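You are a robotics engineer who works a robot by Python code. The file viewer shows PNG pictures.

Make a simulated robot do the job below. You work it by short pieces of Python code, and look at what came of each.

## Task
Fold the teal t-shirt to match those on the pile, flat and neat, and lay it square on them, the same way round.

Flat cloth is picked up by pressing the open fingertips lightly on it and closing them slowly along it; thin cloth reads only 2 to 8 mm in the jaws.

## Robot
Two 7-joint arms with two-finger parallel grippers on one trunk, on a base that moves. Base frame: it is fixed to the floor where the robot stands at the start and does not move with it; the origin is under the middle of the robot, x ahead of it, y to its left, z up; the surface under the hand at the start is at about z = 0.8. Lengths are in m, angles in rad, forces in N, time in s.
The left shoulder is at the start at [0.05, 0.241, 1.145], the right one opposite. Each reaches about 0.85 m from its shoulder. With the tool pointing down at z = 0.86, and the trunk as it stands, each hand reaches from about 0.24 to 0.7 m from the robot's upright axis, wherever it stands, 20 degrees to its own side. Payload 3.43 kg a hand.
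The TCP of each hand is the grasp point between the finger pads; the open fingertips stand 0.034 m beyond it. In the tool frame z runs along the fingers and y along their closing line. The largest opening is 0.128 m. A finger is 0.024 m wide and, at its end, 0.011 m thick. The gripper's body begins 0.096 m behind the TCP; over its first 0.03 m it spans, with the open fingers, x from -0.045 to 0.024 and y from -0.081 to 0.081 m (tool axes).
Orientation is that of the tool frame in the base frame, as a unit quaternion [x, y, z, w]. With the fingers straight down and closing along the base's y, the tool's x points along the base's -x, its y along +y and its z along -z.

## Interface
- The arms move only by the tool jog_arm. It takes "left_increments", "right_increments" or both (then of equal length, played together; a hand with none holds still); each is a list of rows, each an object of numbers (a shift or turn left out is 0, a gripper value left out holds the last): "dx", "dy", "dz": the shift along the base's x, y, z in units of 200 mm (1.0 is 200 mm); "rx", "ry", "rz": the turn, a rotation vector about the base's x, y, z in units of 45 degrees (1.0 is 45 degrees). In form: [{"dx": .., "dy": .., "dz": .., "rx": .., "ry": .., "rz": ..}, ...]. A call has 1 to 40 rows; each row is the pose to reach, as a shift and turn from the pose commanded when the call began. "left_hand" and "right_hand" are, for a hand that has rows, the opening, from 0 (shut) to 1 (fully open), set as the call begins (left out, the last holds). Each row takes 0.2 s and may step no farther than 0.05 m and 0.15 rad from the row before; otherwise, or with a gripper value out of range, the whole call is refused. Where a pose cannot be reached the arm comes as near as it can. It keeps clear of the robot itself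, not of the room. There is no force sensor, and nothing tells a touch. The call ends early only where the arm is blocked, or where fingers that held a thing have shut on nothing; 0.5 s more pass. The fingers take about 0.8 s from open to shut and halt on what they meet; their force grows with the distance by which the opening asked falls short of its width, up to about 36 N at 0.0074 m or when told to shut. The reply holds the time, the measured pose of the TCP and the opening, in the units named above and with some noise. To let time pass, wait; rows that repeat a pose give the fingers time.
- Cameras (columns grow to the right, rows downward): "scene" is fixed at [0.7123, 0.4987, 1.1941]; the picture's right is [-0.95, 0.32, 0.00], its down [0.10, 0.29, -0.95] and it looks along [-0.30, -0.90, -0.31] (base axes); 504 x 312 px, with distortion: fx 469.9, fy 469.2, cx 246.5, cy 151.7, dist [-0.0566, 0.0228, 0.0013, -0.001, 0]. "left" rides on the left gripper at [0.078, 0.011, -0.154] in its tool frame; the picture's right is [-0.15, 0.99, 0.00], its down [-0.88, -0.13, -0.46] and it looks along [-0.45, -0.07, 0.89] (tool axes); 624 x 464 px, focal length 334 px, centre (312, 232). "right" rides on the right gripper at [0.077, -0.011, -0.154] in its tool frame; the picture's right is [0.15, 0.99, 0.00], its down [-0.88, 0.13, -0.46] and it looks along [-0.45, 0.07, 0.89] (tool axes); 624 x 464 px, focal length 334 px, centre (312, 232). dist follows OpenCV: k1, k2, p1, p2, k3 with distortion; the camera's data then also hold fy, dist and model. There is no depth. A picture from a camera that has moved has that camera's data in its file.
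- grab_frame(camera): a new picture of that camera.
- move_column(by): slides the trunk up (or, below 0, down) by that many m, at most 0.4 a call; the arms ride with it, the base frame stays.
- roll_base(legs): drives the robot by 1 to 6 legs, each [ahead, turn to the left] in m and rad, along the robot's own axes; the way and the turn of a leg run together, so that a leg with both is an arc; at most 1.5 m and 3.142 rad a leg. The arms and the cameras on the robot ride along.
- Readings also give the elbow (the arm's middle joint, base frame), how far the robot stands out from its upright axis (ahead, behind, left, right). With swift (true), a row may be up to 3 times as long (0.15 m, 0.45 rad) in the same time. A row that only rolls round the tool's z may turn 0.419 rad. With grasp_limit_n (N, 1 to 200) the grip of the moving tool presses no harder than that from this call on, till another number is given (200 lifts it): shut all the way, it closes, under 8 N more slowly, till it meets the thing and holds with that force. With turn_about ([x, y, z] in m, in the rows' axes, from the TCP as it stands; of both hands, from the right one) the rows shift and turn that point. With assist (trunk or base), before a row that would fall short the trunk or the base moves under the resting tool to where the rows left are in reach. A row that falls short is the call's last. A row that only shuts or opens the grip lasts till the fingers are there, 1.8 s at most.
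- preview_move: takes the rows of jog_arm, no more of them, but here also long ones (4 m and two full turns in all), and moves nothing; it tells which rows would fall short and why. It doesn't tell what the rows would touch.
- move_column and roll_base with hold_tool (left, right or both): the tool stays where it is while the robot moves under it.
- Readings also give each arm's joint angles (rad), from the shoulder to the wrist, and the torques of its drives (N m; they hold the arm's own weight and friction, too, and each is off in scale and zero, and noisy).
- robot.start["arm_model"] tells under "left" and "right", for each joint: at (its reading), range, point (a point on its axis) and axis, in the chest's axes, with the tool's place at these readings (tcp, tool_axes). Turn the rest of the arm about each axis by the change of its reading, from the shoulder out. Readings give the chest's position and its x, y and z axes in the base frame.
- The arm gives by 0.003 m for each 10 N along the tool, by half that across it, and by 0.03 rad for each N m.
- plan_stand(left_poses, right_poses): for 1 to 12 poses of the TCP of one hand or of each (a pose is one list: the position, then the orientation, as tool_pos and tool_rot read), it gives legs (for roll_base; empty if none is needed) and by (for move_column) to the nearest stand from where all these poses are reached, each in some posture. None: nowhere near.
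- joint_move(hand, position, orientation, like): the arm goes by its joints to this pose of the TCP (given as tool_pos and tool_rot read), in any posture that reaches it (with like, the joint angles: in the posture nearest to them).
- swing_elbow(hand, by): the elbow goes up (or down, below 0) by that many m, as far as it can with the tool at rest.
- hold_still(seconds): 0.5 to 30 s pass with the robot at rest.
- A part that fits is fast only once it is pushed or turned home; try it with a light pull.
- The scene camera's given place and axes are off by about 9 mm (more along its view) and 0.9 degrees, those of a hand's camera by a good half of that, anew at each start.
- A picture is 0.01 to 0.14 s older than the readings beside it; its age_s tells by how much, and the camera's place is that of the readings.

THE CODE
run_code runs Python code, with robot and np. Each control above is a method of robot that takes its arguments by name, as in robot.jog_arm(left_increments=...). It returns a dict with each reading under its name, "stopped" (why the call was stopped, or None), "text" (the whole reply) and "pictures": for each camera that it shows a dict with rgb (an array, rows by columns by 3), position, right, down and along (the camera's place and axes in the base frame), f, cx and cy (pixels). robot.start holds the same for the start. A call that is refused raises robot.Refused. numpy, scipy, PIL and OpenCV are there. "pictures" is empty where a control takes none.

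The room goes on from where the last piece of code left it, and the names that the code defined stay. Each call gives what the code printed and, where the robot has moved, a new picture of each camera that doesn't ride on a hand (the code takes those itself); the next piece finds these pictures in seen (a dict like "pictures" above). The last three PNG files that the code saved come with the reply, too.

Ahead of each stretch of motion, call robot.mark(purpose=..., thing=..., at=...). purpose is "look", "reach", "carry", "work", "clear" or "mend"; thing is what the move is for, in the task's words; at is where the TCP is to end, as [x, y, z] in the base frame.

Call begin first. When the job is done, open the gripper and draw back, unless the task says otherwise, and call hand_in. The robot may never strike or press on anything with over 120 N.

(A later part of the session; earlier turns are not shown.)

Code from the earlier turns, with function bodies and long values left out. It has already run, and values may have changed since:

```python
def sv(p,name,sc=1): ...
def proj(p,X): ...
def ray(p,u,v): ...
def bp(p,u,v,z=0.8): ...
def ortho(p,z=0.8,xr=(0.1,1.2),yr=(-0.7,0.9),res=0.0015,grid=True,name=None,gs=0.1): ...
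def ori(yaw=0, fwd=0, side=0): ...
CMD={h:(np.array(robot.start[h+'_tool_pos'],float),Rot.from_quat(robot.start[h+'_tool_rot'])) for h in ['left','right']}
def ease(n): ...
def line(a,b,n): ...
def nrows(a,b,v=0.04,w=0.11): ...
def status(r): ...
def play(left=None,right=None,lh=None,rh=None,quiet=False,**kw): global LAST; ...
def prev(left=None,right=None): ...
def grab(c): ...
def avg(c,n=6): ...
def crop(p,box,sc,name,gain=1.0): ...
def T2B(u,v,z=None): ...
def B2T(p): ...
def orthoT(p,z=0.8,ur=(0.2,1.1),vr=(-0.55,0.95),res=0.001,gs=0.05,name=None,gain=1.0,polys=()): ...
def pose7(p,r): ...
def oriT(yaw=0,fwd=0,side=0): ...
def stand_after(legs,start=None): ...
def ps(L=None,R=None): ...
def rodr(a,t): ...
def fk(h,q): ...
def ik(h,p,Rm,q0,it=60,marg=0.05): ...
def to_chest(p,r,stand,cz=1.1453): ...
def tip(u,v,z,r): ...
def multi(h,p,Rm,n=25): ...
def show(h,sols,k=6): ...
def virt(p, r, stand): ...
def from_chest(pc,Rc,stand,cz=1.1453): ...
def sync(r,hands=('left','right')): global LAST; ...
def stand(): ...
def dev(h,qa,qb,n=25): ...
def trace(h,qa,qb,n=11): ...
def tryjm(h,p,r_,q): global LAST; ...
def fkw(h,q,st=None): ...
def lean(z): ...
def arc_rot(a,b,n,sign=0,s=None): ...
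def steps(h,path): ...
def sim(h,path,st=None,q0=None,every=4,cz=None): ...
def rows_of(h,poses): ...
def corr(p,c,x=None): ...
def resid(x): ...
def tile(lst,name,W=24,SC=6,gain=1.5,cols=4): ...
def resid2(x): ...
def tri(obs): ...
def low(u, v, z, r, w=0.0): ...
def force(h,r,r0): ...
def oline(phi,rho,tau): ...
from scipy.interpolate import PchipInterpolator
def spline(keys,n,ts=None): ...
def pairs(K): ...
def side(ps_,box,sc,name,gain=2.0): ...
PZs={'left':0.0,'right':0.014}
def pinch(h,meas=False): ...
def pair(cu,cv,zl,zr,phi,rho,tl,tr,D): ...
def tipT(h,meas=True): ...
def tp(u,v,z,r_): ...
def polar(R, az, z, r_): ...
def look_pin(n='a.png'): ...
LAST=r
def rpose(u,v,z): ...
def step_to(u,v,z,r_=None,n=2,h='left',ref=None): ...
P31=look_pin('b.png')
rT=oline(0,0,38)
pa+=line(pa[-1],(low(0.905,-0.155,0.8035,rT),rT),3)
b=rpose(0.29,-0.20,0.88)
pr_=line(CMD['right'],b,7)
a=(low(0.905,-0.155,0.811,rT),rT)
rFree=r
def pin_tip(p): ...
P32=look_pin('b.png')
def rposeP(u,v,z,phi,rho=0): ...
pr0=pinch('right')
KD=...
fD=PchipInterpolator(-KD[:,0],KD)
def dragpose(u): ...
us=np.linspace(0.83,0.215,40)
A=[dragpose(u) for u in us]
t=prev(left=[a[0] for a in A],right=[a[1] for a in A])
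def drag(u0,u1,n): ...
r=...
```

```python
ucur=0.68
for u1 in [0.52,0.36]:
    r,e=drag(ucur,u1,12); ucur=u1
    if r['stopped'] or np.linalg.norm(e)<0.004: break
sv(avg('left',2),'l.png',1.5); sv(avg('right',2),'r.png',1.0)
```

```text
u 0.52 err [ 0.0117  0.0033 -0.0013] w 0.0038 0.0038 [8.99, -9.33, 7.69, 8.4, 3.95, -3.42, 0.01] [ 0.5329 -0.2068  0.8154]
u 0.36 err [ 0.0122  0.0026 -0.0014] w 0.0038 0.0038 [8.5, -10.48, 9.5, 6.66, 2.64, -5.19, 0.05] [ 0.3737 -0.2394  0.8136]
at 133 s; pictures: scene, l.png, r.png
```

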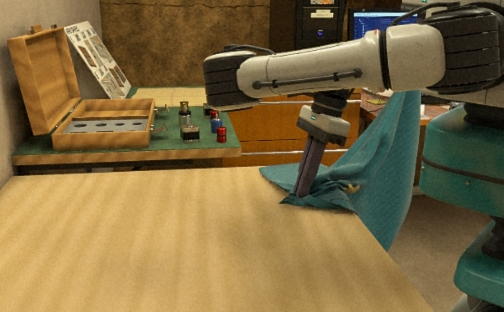

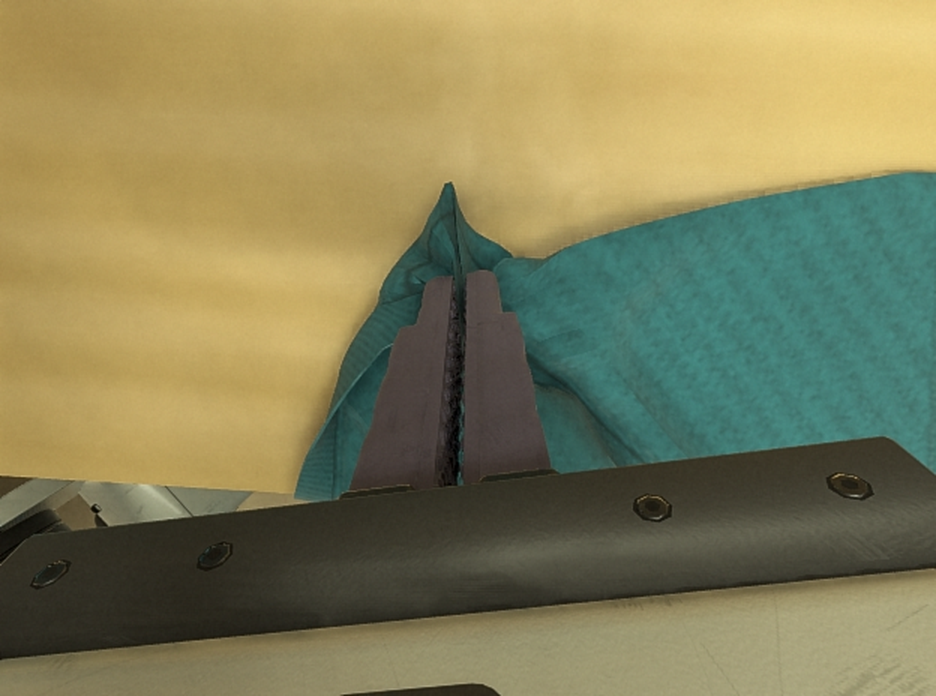

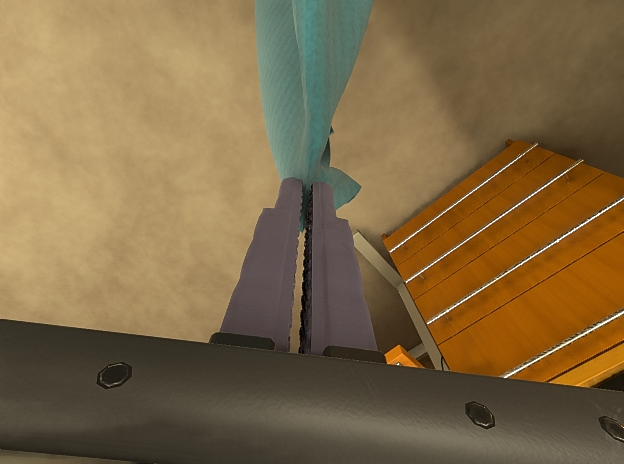

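```python
r,e=drag(0.36,0.215,12)
sv(avg('left',2),'l.png',1.5); sv(avg('right',2),'r.png',1.0)
```

```text
u 0.215 err [ 0.0165  0.0024 -0.0041] w 0.0038 0.0038 [7.04, -16.51, 13.93, 6.81, 1.88, -7.59, 0.04] [ 0.2337 -0.265   0.8099]
at 139 s; pictures: scene, l.png, r.png
```

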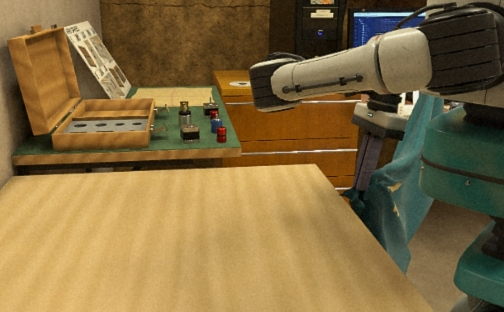

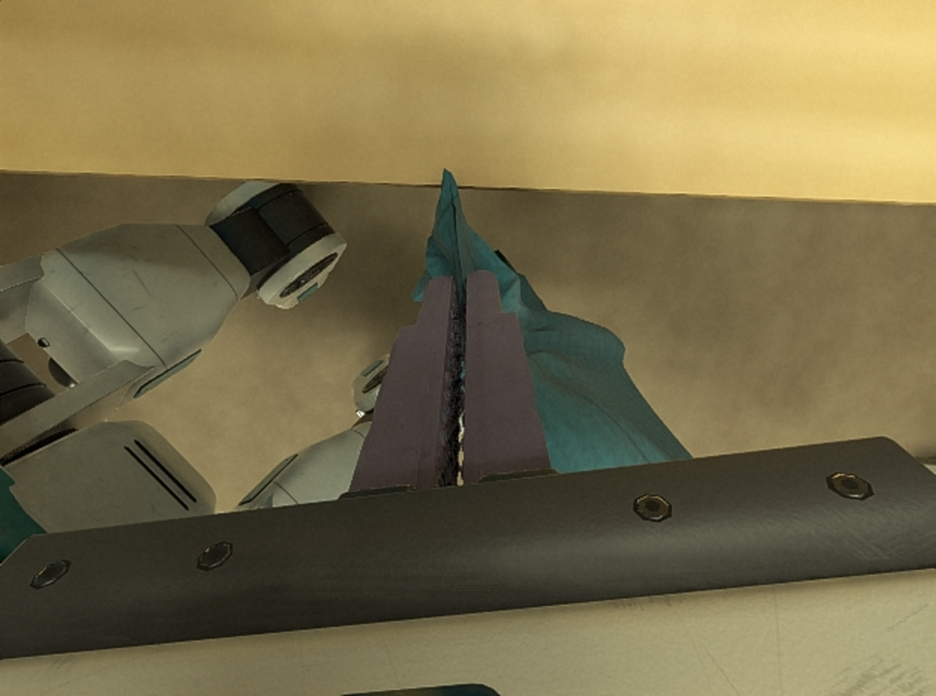

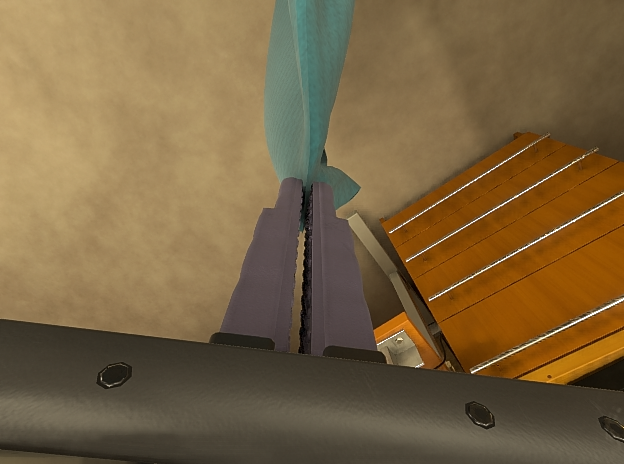

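```python
for i in range(2):
    a=(CMD['left'][0]+T2B(-0.011,-0.002,0),CMD['left'][1]); b=(CMD['right'][0]+T2B(-0.011,-0.002,0),CMD['right'][1])
    r=play(left=line(CMD['left'],a,2),right=line(CMD['right'],b,2),quiet=True)
    e=B2T(np.array(r['left_tool_pos'])-CMD['left'][0]); print(np.round(e,4),r['left_width'],r['left_joint torques'],tipT('left'))
    if r['stopped'] or np.linalg.norm(e)<0.004: break
sv(avg('left',2),'l.png',1.5)
```

```text
[ 0.0195  0.0027 -0.0047] 0.0038 [6.33, -18.33, 14.86, 6.93, 1.99, -8.62, -0.02] [ 0.22596792 -0.26665451  0.8093792 ]
[-0.0007  0.0005  0.0012] 0.0038 [10.02, -3.26, 5.34, 0.67, 0.29, 0.2, 0.03] [ 0.19240884 -0.27141746  0.81485277]
at 142 s; pictures: scene, l.png
```

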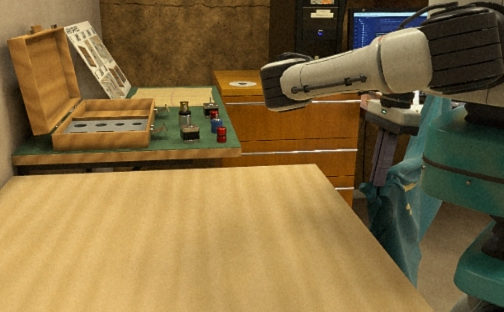

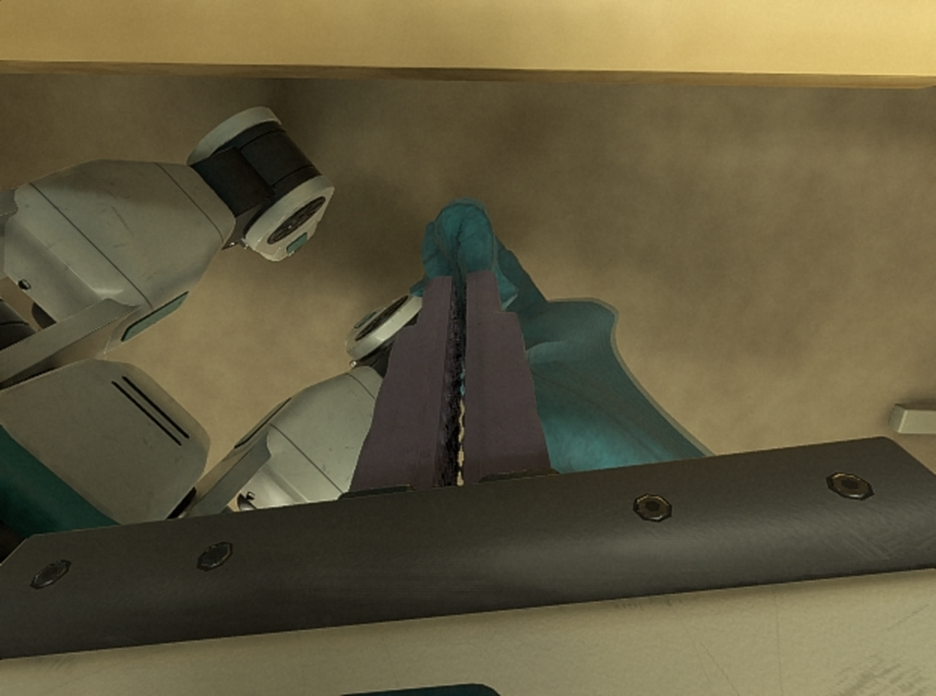

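```python
PZs['left']=0.016
robot.mark(purpose='work',thing='the teal t-shirt: hang it by the fold line to lay it face down',at=[float(x) for x in T2B(0.57,-0.17,1.37)])
r=robot.move_column(by=0.08); sync(r); print(r['chest position'],r['trunk travel left (down, up)'],pinch('left'),pinch('right'))
st=stand()
def c2t(x,y,st=None):
    st=stand() if st is None else st; h=np.radians(st[2]); return np.array([st[0]+x*np.cos(h)-y*np.sin(h),st[1]+x*np.sin(h)+y*np.cos(h)])
def t2c(u,v,st=None):
    st=stand() if st is None else st; h=np.radians(st[2]); du,dv=u-st[0],v-st[1]; return np.array([du*np.cos(h)+dv*np.sin(h),-du*np.sin(h)+dv*np.cos(h)])
pl,pr=pinch('left'),pinch('right'); Dc=np.linalg.norm(pl-pr); ph0=np.degrees(np.arctan2(pl[1]-pr[1],pl[0]-pr[0])); c0=(pl+pr)/2
print(Dc,ph0,t2c(*c0[:2]))
def pair2(cu,cv,zl,zr,phi,rho,tl,tr,D,dyl=0,dyr=0,drr=0):
    Dh=np.sqrt(D*D-(zl-zr)**2); d=np.array([np.cos(np.radians(phi)),np.sin(np.radians(phi))])*Dh/2
    rl,rr=oline(phi+dyl,rho,tl),oline(phi+dyr,rho+drr,tr)
    return (T2B(cu+d[0],cv+d[1],zl)-rl.apply([0,0,PZs['left']]),rl),(T2B(cu-d[0],cv-d[1],zr)-rr.apply([0,0,PZs['right']]),rr)
def pairs(K):
    a=[pair2(*k) for k in K]; return [x[0] for x in a],[x[1] for x in a]
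K1=spline([[c0[0],c0[1],pl[2],pr[2],ph0,0,8,0,Dc,10-ph0,46-ph0,5],
  [*c2t(0.385,-0.285),1.10,1.22,44,10,5,0,0.585,-15,0,0],
  [*c2t(0.44,-0.22),1.29,1.33,41,32,5,0,0.59,-3,0,0],
  [*c2t(0.49,-0.02),1.365,1.365,40,48,12,0,0.592,0,0,0]],26)
L1,R1p=pairs(K1); print(steps('left',L1),steps('right',R1p)); t=prev(left=L1,right=R1p); print(t)
```

```text
[0.0489, -0.0292, 1.2276] [-0.399, 0.002] [ 0.18939131 -0.27259146  0.91256601] [-0.16053193 -0.63924459  1.13895339]
0.55509643000107 46.337440202848626 [ 0.31060084 -0.30929897]
(np.float64(0.033), 0.067) (np.float64(0.025), 0.063)
left hand would fall short: row 6, 7, 8, 9, 10, 11, 12, 13, 14, 15, 16 (row 6: joint 6, 7 at its end (1 is at the shoulder); short by 0.023 m and 0.052 rad; another posture of the arm reaches the last pose; with assist the robot looks for a place from which the rows are in reach)
at 144 s; pictures: scene
```

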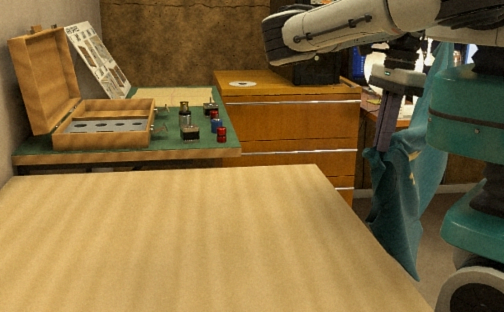

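```python
print(LAST['left_joint angles'],LAST['right_joint angles'])
K1=spline([[c0[0],c0[1],pl[2],pr[2],ph0,0,8,0,Dc,10-ph0,46-ph0,5],
  [*c2t(0.395,-0.28),1.10,1.22,44,14,8,0,0.585,-33,0,0],
  [*c2t(0.45,-0.20),1.29,1.33,41,36,10,0,0.59,-22,0,0],
  [*c2t(0.49,-0.02),1.365,1.365,40,48,12,0,0.592,0,0,0]],26)
L1,R1p=pairs(K1); print(steps('left',L1),steps('right',R1p)); t=prev(left=L1,right=R1p); print(t)
if t.startswith('every'):
    r=play(left=L1,right=R1p); print(np.linalg.norm(pinch('left',1)-pinch('right',1)))
    P33=avg('left',3); R33=avg('right',3); sv(P33,'l.png',1.5); sv(R33,'r.png',1.5); sv(avg('scene',4),'s.png',2)
else: sim('left',L1,every=2)
```

```text
[1.283, -0.072, -1.578, 1.85, -1.869, 1.805, 2.957] [1.607, 1.6, -1.082, 1.621, -1.532, 2.009, -1.644]
(np.float64(0.034), 0.067) (np.float64(0.022), 0.063)
every row is in reach
t 153.5 stopped None
left [ 0.5176 -0.3166  1.3753] err [ 0.0002 -0.0003 -0.0002] rot err 0.007 w 0.0038 q [2.332, 0.86, -1.435, 1.862, -1.716, 1.836, 2.555]
right [ 0.0063 -0.6026  1.3754] err [0.0031 0.0002 0.001 ] rot err 0.003 w 0.0038 q [0.047, 2.33, 0.539, 1.82, -1.122, 1.093, -0.949]
0.5891593285081157
at 154 s; pictures: scene, l.png, r.png, s.png
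```

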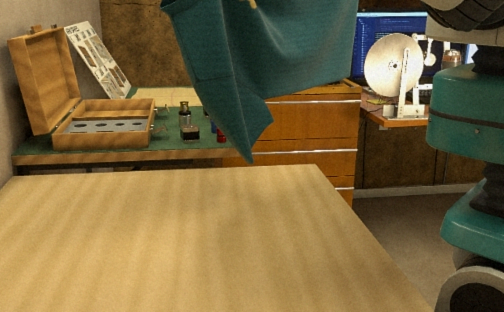

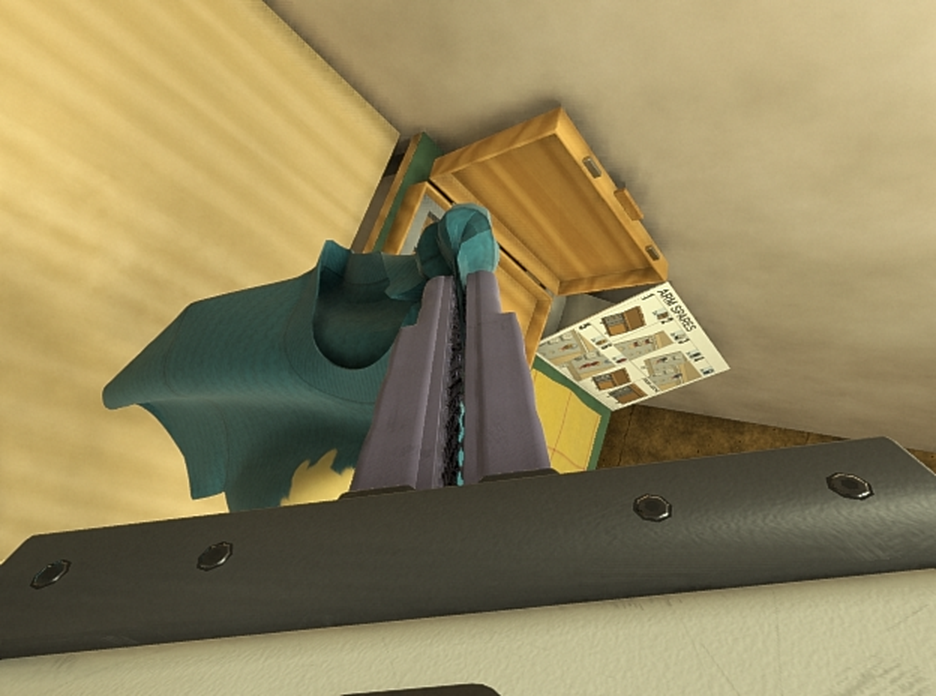

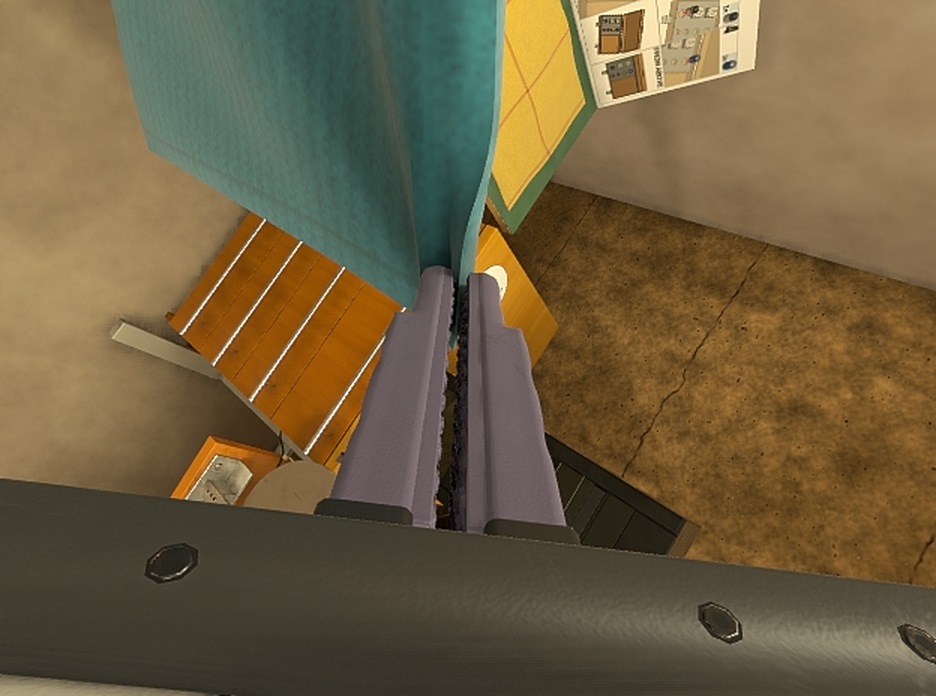

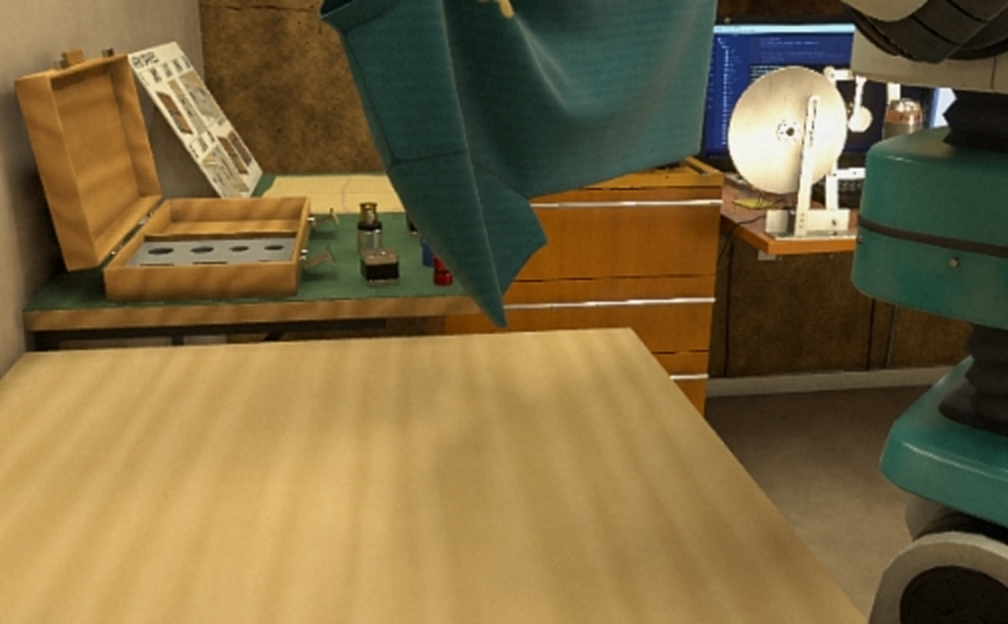

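```python
P33=avg('left',10); crop(P33,(160,110,380,345),5,'c1.png',2.4)
S33=avg('scene',8); crop(S33,(140,0,380,180),5,'c3.png',2.0)
print(B2T(bp(corr(S33,'scene'),251,163,0.85)), LAST['right_joint torques'],LAST['left_joint torques'])
```

```text
[ 0.46369872 -0.34544019  0.85      ] [5.99, 7.39, 5.89, -4.73, -0.96, -0.66, -0.01] [8.25, -3.32, 4.65, -4.11, -0.77, -0.43, 0.06]
at 155 s; pictures: c1.png, c3.png
```

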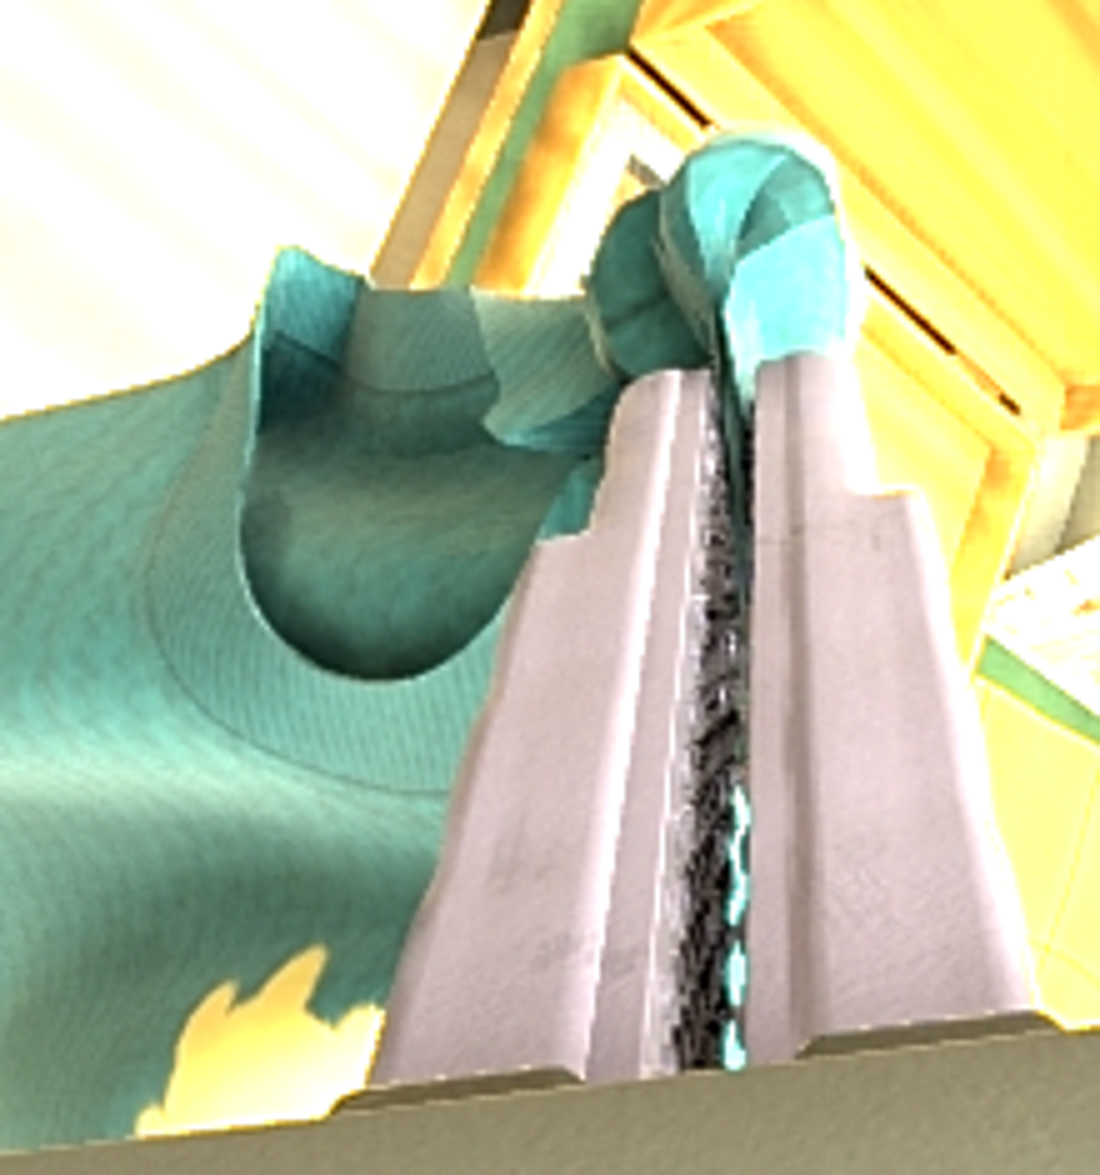

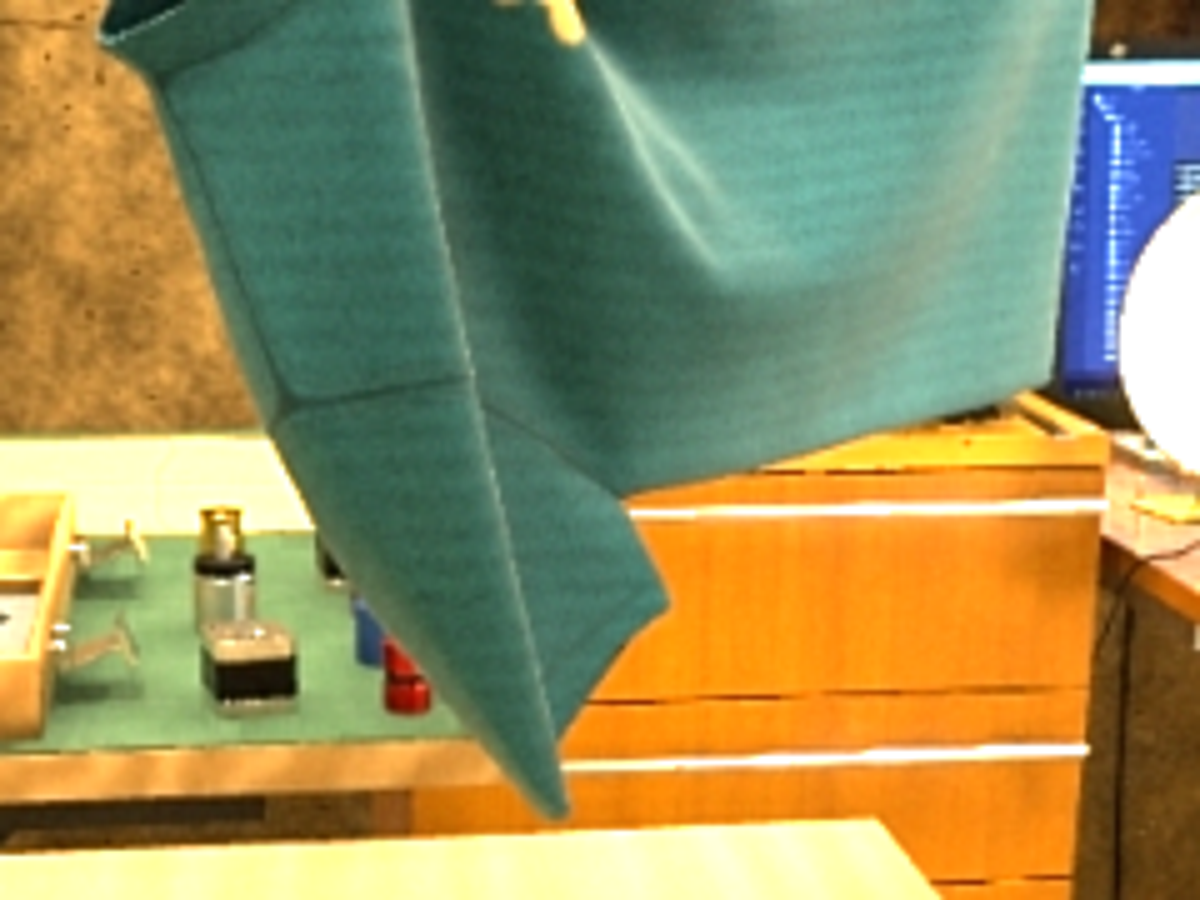

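```python
st=stand(); print(st)
robot.mark(purpose='work',thing='the teal t-shirt: lay it face down with its right side folded in',at=[float(x) for x in T2B(0.32,0.29,0.84)])
r=robot.roll_base(legs=[[-0.035,float(np.radians(-st[2]))]]); sync(r); print(r['stopped'],stand(),pinch('left'),pinch('right')); status(r)
pl,pr=pinch('left'),pinch('right'); Dc=np.linalg.norm(pl-pr); ph0=np.degrees(np.arctan2(pl[1]-pr[1],pl[0]-pr[0])); c0=(pl+pr)/2; print(Dc,ph0,c0)
VC=-0.01
Ka=spline([[c0[0],c0[1],pl[2],pr[2],ph0,48,12,0,0.592],[0.72,VC,1.365,1.365,90,66,12,0,0.60],[0.875,VC,1.345,1.345,90,80,12,0,0.602]],13)
Kb=spline([[0.875,VC,1.345,1.345,90,80,12,0,0.602],[0.80,VC,1.29,1.29,90,76,12,0,0.602],[0.58,VC,1.07,1.07,90,52,12,0,0.602],[0.40,VC,0.89,0.89,90,30,12,0,0.598],[0.315,VC,0.835,0.835,90,20,10,0,0.594]],26,[0,0.12,0.53,0.86,1])
La,Ra=pairs(Ka); Lb,Rb=pairs(Kb); print(prev(left=La+Lb,right=Ra+Rb))
sv(avg('scene',4),'s.png',2); sv(avg('left',2),'l.png',1.2)
```

```text
[ 5.38295183e-02 -1.90793857e-02 -5.02436754e+01]
None [ 0.02349032 -0.00450052 -0.02228743] [0.51257483 0.27104467 1.36525657] [ 0.51632887 -0.31825186  1.36624533]
t 157.8 stopped None
left [0.5428 0.1672 1.3757] err [0. 0. 0.] rot err 0.000 w 0.0038 q [2.332, 0.86, -1.433, 1.864, -1.717, 1.836, 2.555]
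right [ 0.4359 -0.4089  1.3756] err [0. 0. 0.] rot err 0.000 w 0.0038 q [0.047, 2.335, 0.538, 1.822, -1.124, 1.093, -0.948]
0.5893093144880749 90.36499072883652 [ 0.51445185 -0.0236036   1.36575095]
left hand would fall short: row 39 (row 39: joint 4, 7 at its end (1 is at the shoulder); short by 0.016 m and 0.017 rad; the last pose is in reach with the trunk moved by -0.35 m; with assist the robot looks for a place from which the rows are in reach)
right hand would fall short: row 12, 13, 14 (row 12: joint 1, 2 at its end (1 is at the shoulder); short by 0.019 m and 0.017 rad; another posture of the arm reaches the last pose; with assist the robot looks for a place from which the rows are in reach)
at 158 s; pictures: scene, s.png, l.png
```

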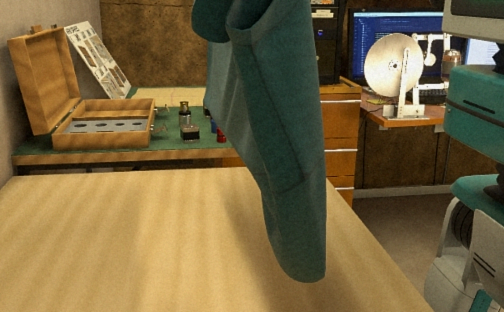

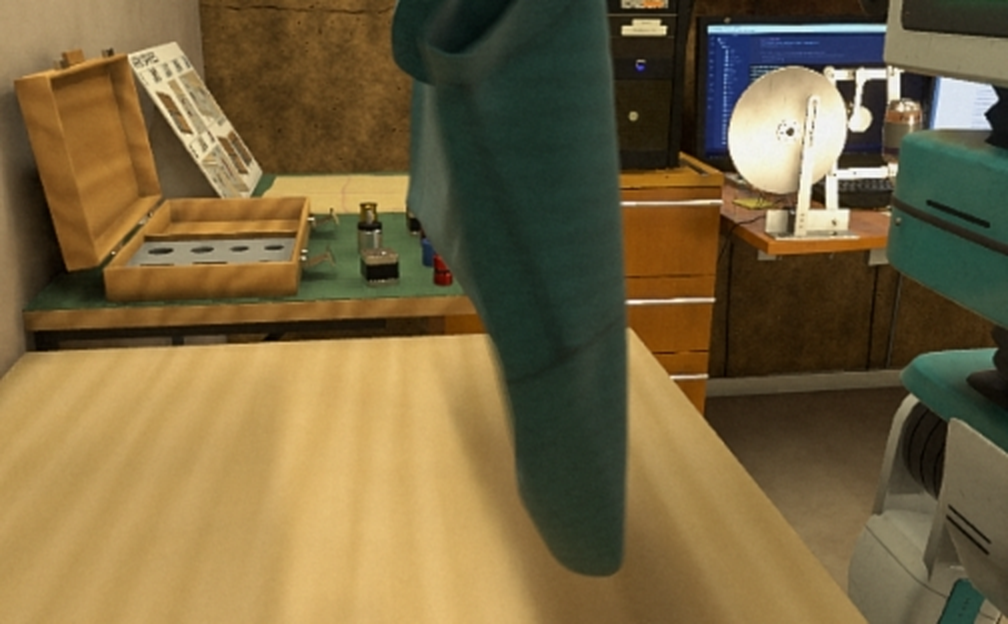

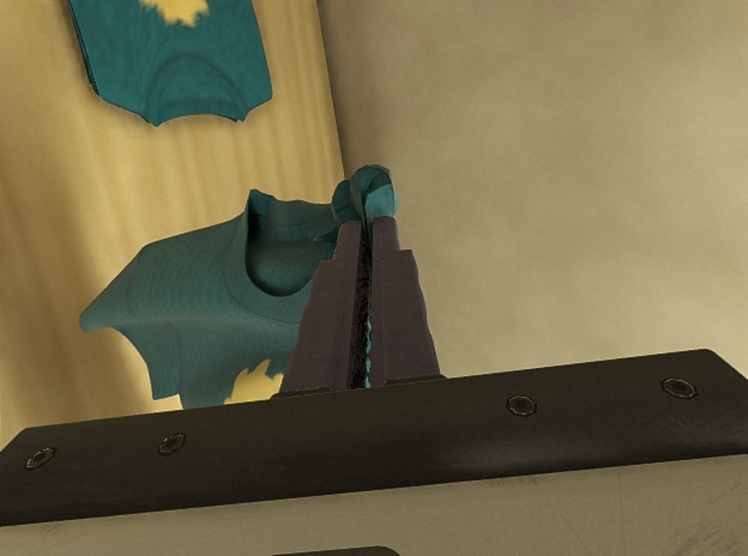

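```python
S34=avg('scene',4); P34=avg('left',4)
print(tri([(corr(S34,'scene'),np.array([300.,283.])),(corr(P34,'left'),np.array([68.,272.]))]))
def mk(VC,u0,dyl_end,rho_end,uend=0.315):
    Ka=spline([[c0[0],c0[1],pl[2],pr[2],ph0,48,12,0,0.592,0],[0.71,VC,1.365,1.365,90,66,12,0,0.60,0],[u0,VC,1.335,1.335,90,82,12,0,0.602,0]],13)
    Kb=spline([[u0,VC,1.335,1.335,90,82,12,0,0.602,0],[u0-0.06,VC,1.275,1.275,90,76,12,0,0.602,0],[0.58,VC,1.07,1.07,90,52,12,0,0.602,0],[0.40,VC,0.89,0.89,90,28,8,0,0.598,dyl_end*0.7],[uend,VC,0.835,0.835,90,rho_end,3,0,0.594,dyl_end]],26,[0,0.11,0.52,0.86,1])
    return pairs(Ka),pairs(Kb)
for VC,u0,dy,re in [(-0.01,0.86,-8,16),(-0.01,0.85,-8,16),(-0.03,0.86,-10,16),(-0.03,0.87,-12,14)]:
    (La,Ra),(Lb,Rb)=mk(VC,u0,dy,re); print(VC,u0,dy,re,prev(left=La+Lb,right=Ra+Rb))
```

```text
(array([0.46732118, 0.16784904, 0.87652884]), [array([8.1, 2.5]), array([7.8, 0.3])])
-0.01 0.86 -8 16 right hand would fall short: row 13 (row 13: joint 1, 2 at its end (1 is at the shoulder); short by 0.006 m and 0.0 rad; another posture of the arm reaches the last pose; with assist the robot looks for a place from which the rows are in reach)
-0.01 0.85 -8 16 every row is in reach
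-0.03 0.86 -10 16 every row is in reach
-0.03 0.87 -12 14 right hand would fall short: row 13 (row 13: joint 1, 2 at its end (1 is at the shoulder); short by 0.012 m and 0.017 rad; another posture of the arm reaches the last pose; with assist the robot looks for a place from which the rows are in reach)
at 161 s; pictures: scene
```

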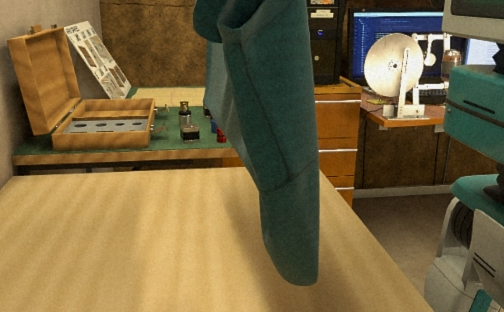

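```python
Sc=corr(S34,'scene')
for px in [(452,185),(444,200),(434,258),(425,290),(446,130)]:
    d=B2T(ray(Sc,*px)); o=B2T(Sc['position'])
    print(px,[np.round(o+d*(v-o[1])/d[1],3) for v in (-0.08,-0.14,-0.18)])
for X in [0.62,0.66,0.70,0.72,0.74]:
    print(X,ps([(T2B(X,0.22,0.95),oriT(180))],[(T2B(X,-0.26,0.95),oriT(180))]))
```

```text
(452, 185) [array([ 0.14 , -0.08 ,  0.889]), array([ 0.101, -0.14 ,  0.862]), array([ 0.075, -0.18 ,  0.845])]
(444, 200) [array([ 0.151, -0.08 ,  0.86 ]), array([ 0.113, -0.14 ,  0.831]), array([ 0.088, -0.18 ,  0.812])]
(434, 258) [array([ 0.154, -0.08 ,  0.742]), array([ 0.116, -0.14 ,  0.703]), array([ 0.091, -0.18 ,  0.677])]
(425, 290) [array([ 0.162, -0.08 ,  0.672]), array([ 0.125, -0.14 ,  0.628]), array([ 0.1  , -0.18 ,  0.598])]
(446, 130) [array([ 0.167, -0.08 ,  0.991]), array([ 0.13 , -0.14 ,  0.973]), array([ 0.106, -0.18 ,  0.961])]
0.62 (array([ 0.098, -0.008, -0.001]), 0.0, 0.2)
0.66 (array([ 0.098, -0.008, -0.001]), 0.0, 0.2)
0.7 (array([ 0.098, -0.008, -0.001]), 0.0, 0.2)
0.72 (array([ 0.098, -0.008, -0.001]), 0.0, 0.1)
0.74 (None, None, 0.1)
at 161 s; pictures: scene
```

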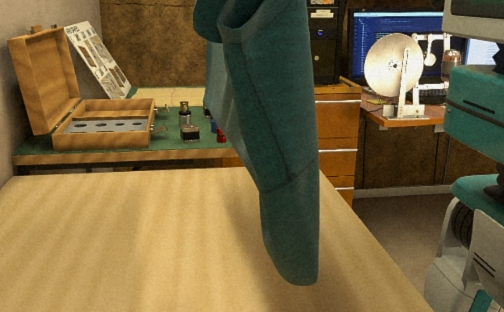

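```python
r=robot.roll_base(legs=[[0.09,0.0]]); sync(r); print(r['stopped'],stand())
pl,pr=pinch('left'),pinch('right'); ph0=np.degrees(np.arctan2(pl[1]-pr[1],pl[0]-pr[0])); c0=(pl+pr)/2
VC=-0.02
Ka=spline([[c0[0],c0[1],pl[2],pr[2],ph0,48,12,0,0.592,0],[0.79,VC,1.36,1.36,90,66,12,0,0.60,0],[0.925,VC,1.335,1.335,90,80,12,0,0.602,0]],14)
Kc=spline([[0.925,VC,1.335,1.335,90,80,12,0,0.602,0],[0.915,VC,1.30,1.30,90,78,12,0,0.602,0],[0.885,VC,1.262,1.262,90,75,12,0,0.602,0]],6)
La,Ra=pairs(np.vstack([Ka,Kc])); t=prev(left=La,right=Ra); print(t,steps('left',La))
if t.startswith('every'):
    r=play(left=La,right=Ra)
    sv(avg('scene',4),'s.png',2); sv(avg('left',2),'l.png',1.5); sv(avg('right',2),'r.png',1.2)
```

```text
None [ 0.11558766 -0.00452803 -0.01103977]
every row is in reach (np.float64(0.03), 0.052)
t 167.2 stopped None
left [0.9064 0.1065 1.2664] err [-0.0005 -0.0001  0.0003] rot err 0.004 w 0.0038 q [1.826, 0.674, -1.656, 1.408, -2.585, 1.011, 2.793]
right [ 0.7941 -0.4811  1.2662] err [-0.0001  0.0003  0.0006] rot err 0.004 w 0.0038 q [-0.946, 2.416, 0.88, 1.391, -2.334, 0.475, -0.223]
at 168 s; pictures: scene, s.png, l.png, r.png
```

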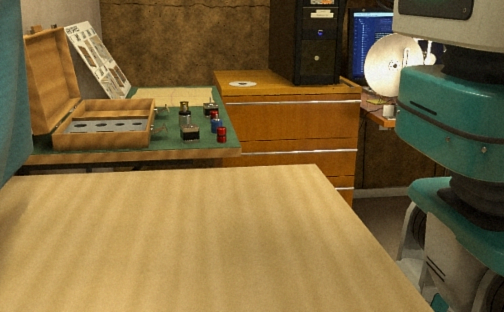

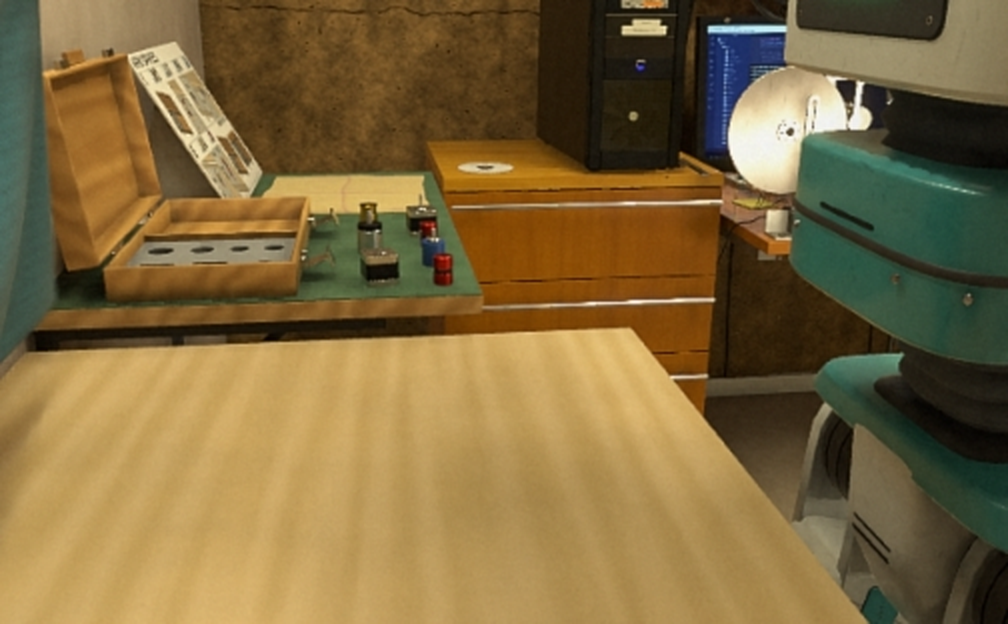

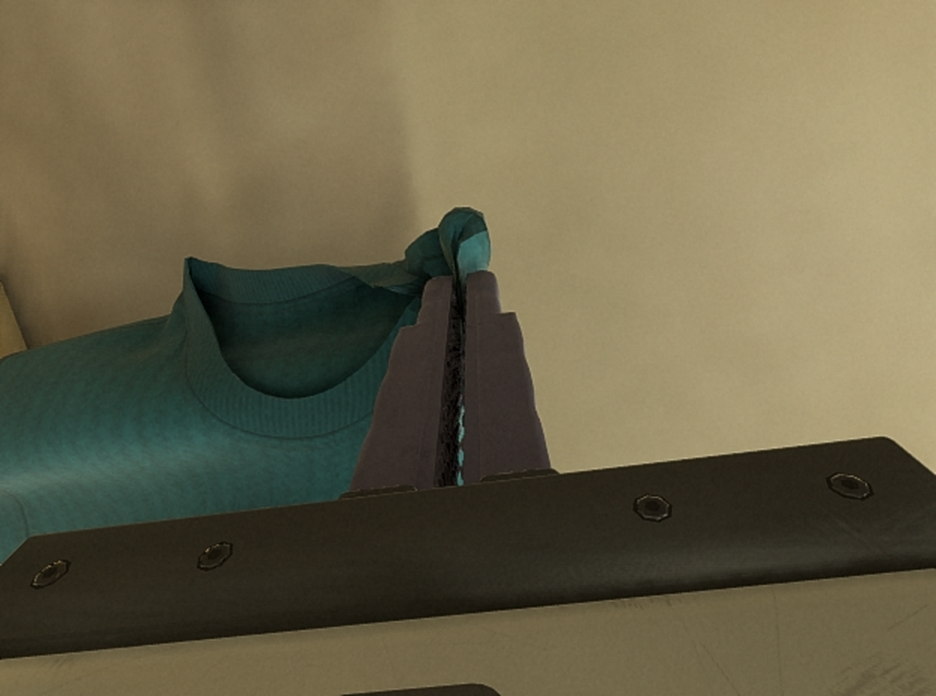

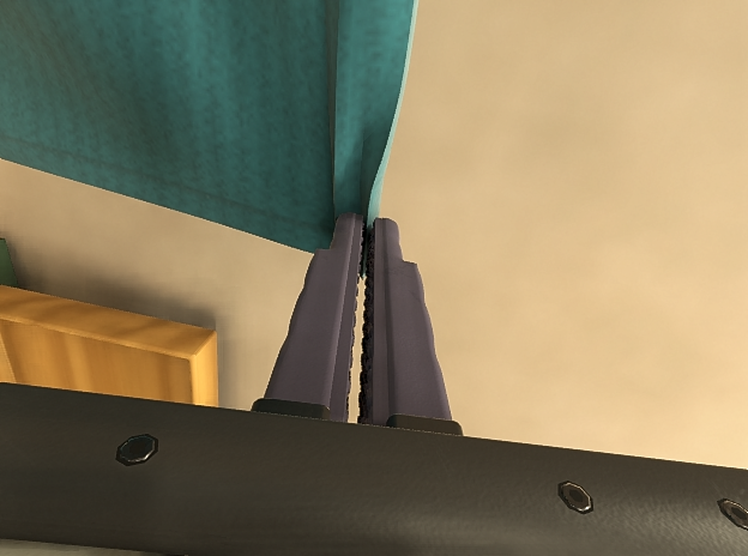

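```python
r=robot.roll_base(legs=[[-0.10,0.0]]); sync(r); print(r['stopped'],stand())
pl,pr=pinch('left'),pinch('right'); ph0=np.degrees(np.arctan2(pl[1]-pr[1],pl[0]-pr[0])); c0=(pl+pr)/2; print(c0,ph0)
Kb=spline([[c0[0],c0[1],pl[2],pr[2],ph0,75,12,0,0.602,0],[0.60,VC,1.085,1.085,90,52,12,0,0.602,0],[0.41,VC,0.90,0.90,90,28,8,0,0.598,-6],[0.315,VC,0.835,0.835,90,17,3,0,0.594,-9]],28,[0,0.41,0.82,1])
Lb,Rb=pairs(Kb); t=prev(left=Lb,right=Rb); print(t)
if t.startswith('every'):
    r=play(left=Lb[:14],right=Rb[:14]); print(pinch('left'))
    sv(avg('scene',4),'s.png',2); sv(avg('left',2),'l.png',1.5); sv(avg('right',2),'r.png',1.2)
```

```text
None [ 0.01637088 -0.00456007  0.04738899]
[ 0.7854059  -0.01910084  1.26217241] 90.08416281488144
every row is in reach
t 174.9 stopped None
left [0.5905 0.1671 1.0554] err [-0.0001 -0.001   0.0006] rot err 0.006 w 0.0038 q [1.689, 1.042, -1.758, 2.197, -2.417, 1.384, 2.93]
right [ 0.4767 -0.4193  1.0543] err [-0.0009  0.0004  0.0006] rot err 0.007 w 0.0035 q [-0.806, 1.99, 0.641, 2.176, -2.297, 0.838, -0.248]
[0.55913235 0.28086331 1.04403589]
at 176 s; pictures: scene, s.png, l.png, r.png
```

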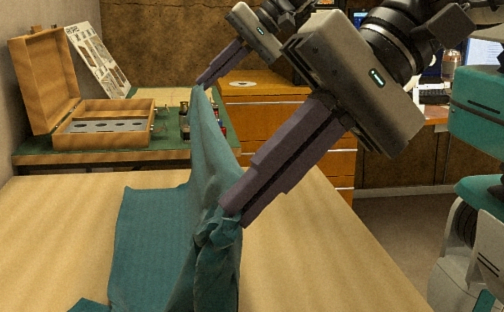

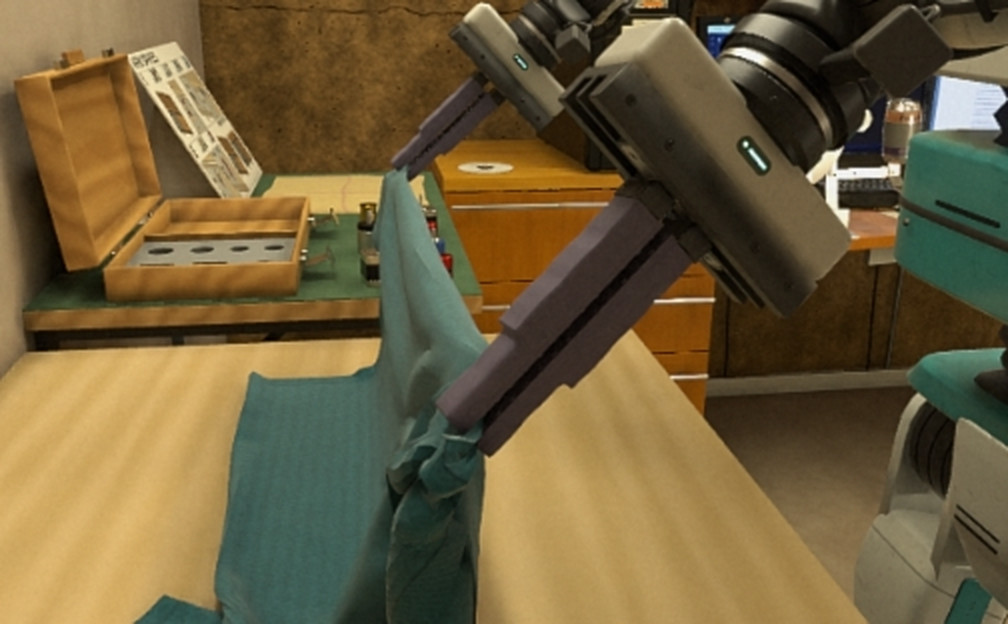

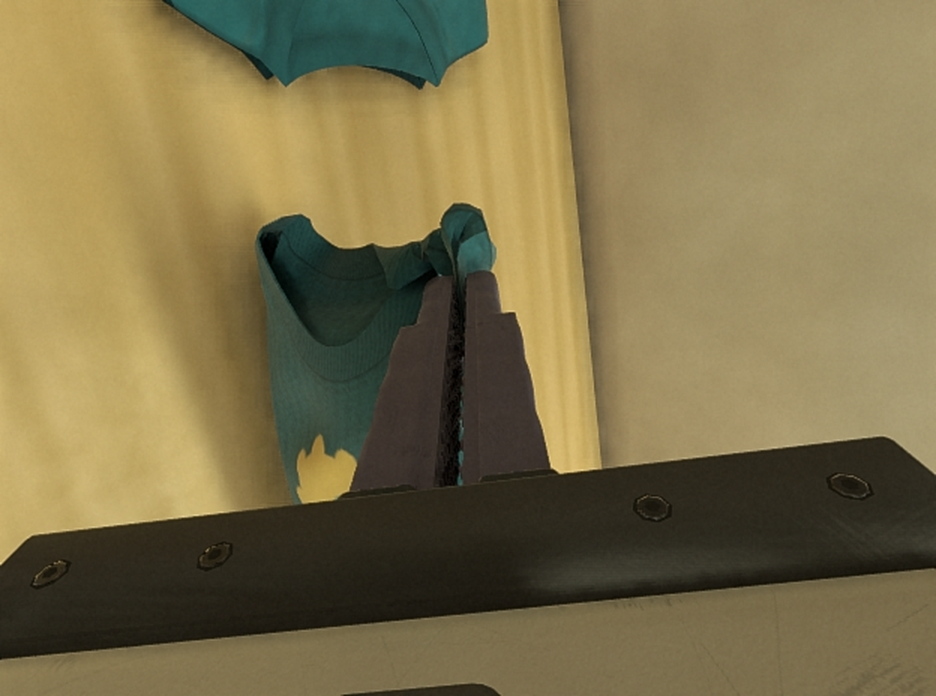

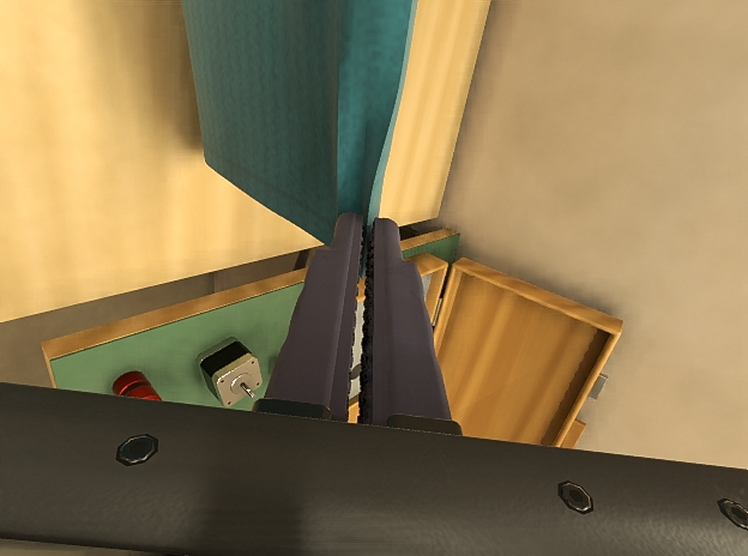

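```python
r=play(left=Lb[14:],right=Rb[14:]); print(pinch('left'),pinch('right'))
S35=avg('scene',4); P35=avg('left',3); R35=avg('right',3)
sv(S35,'s.png',2); sv(P35,'l.png',1.5); sv(R35,'r.png',1.2)
```

```text
t 180.0 stopped None
left [0.3578 0.2123 0.8512] err [ 0.0004 -0.0003  0.0009] rot err 0.004 w 0.0038 q [1.309, 1.349, -2.049, 2.487, -2.545, 1.134, 2.827]
right [ 0.2434 -0.3702  0.8492] err [-0.0013  0.0003  0.0008] rot err 0.003 w 0.0035 q [-1.042, 1.866, 0.223, 2.457, -2.564, 0.899, -0.063]
[0.315 0.277 0.835] [ 0.315 -0.317  0.835]
at 180 s; pictures: scene, s.png, l.png, r.png
```

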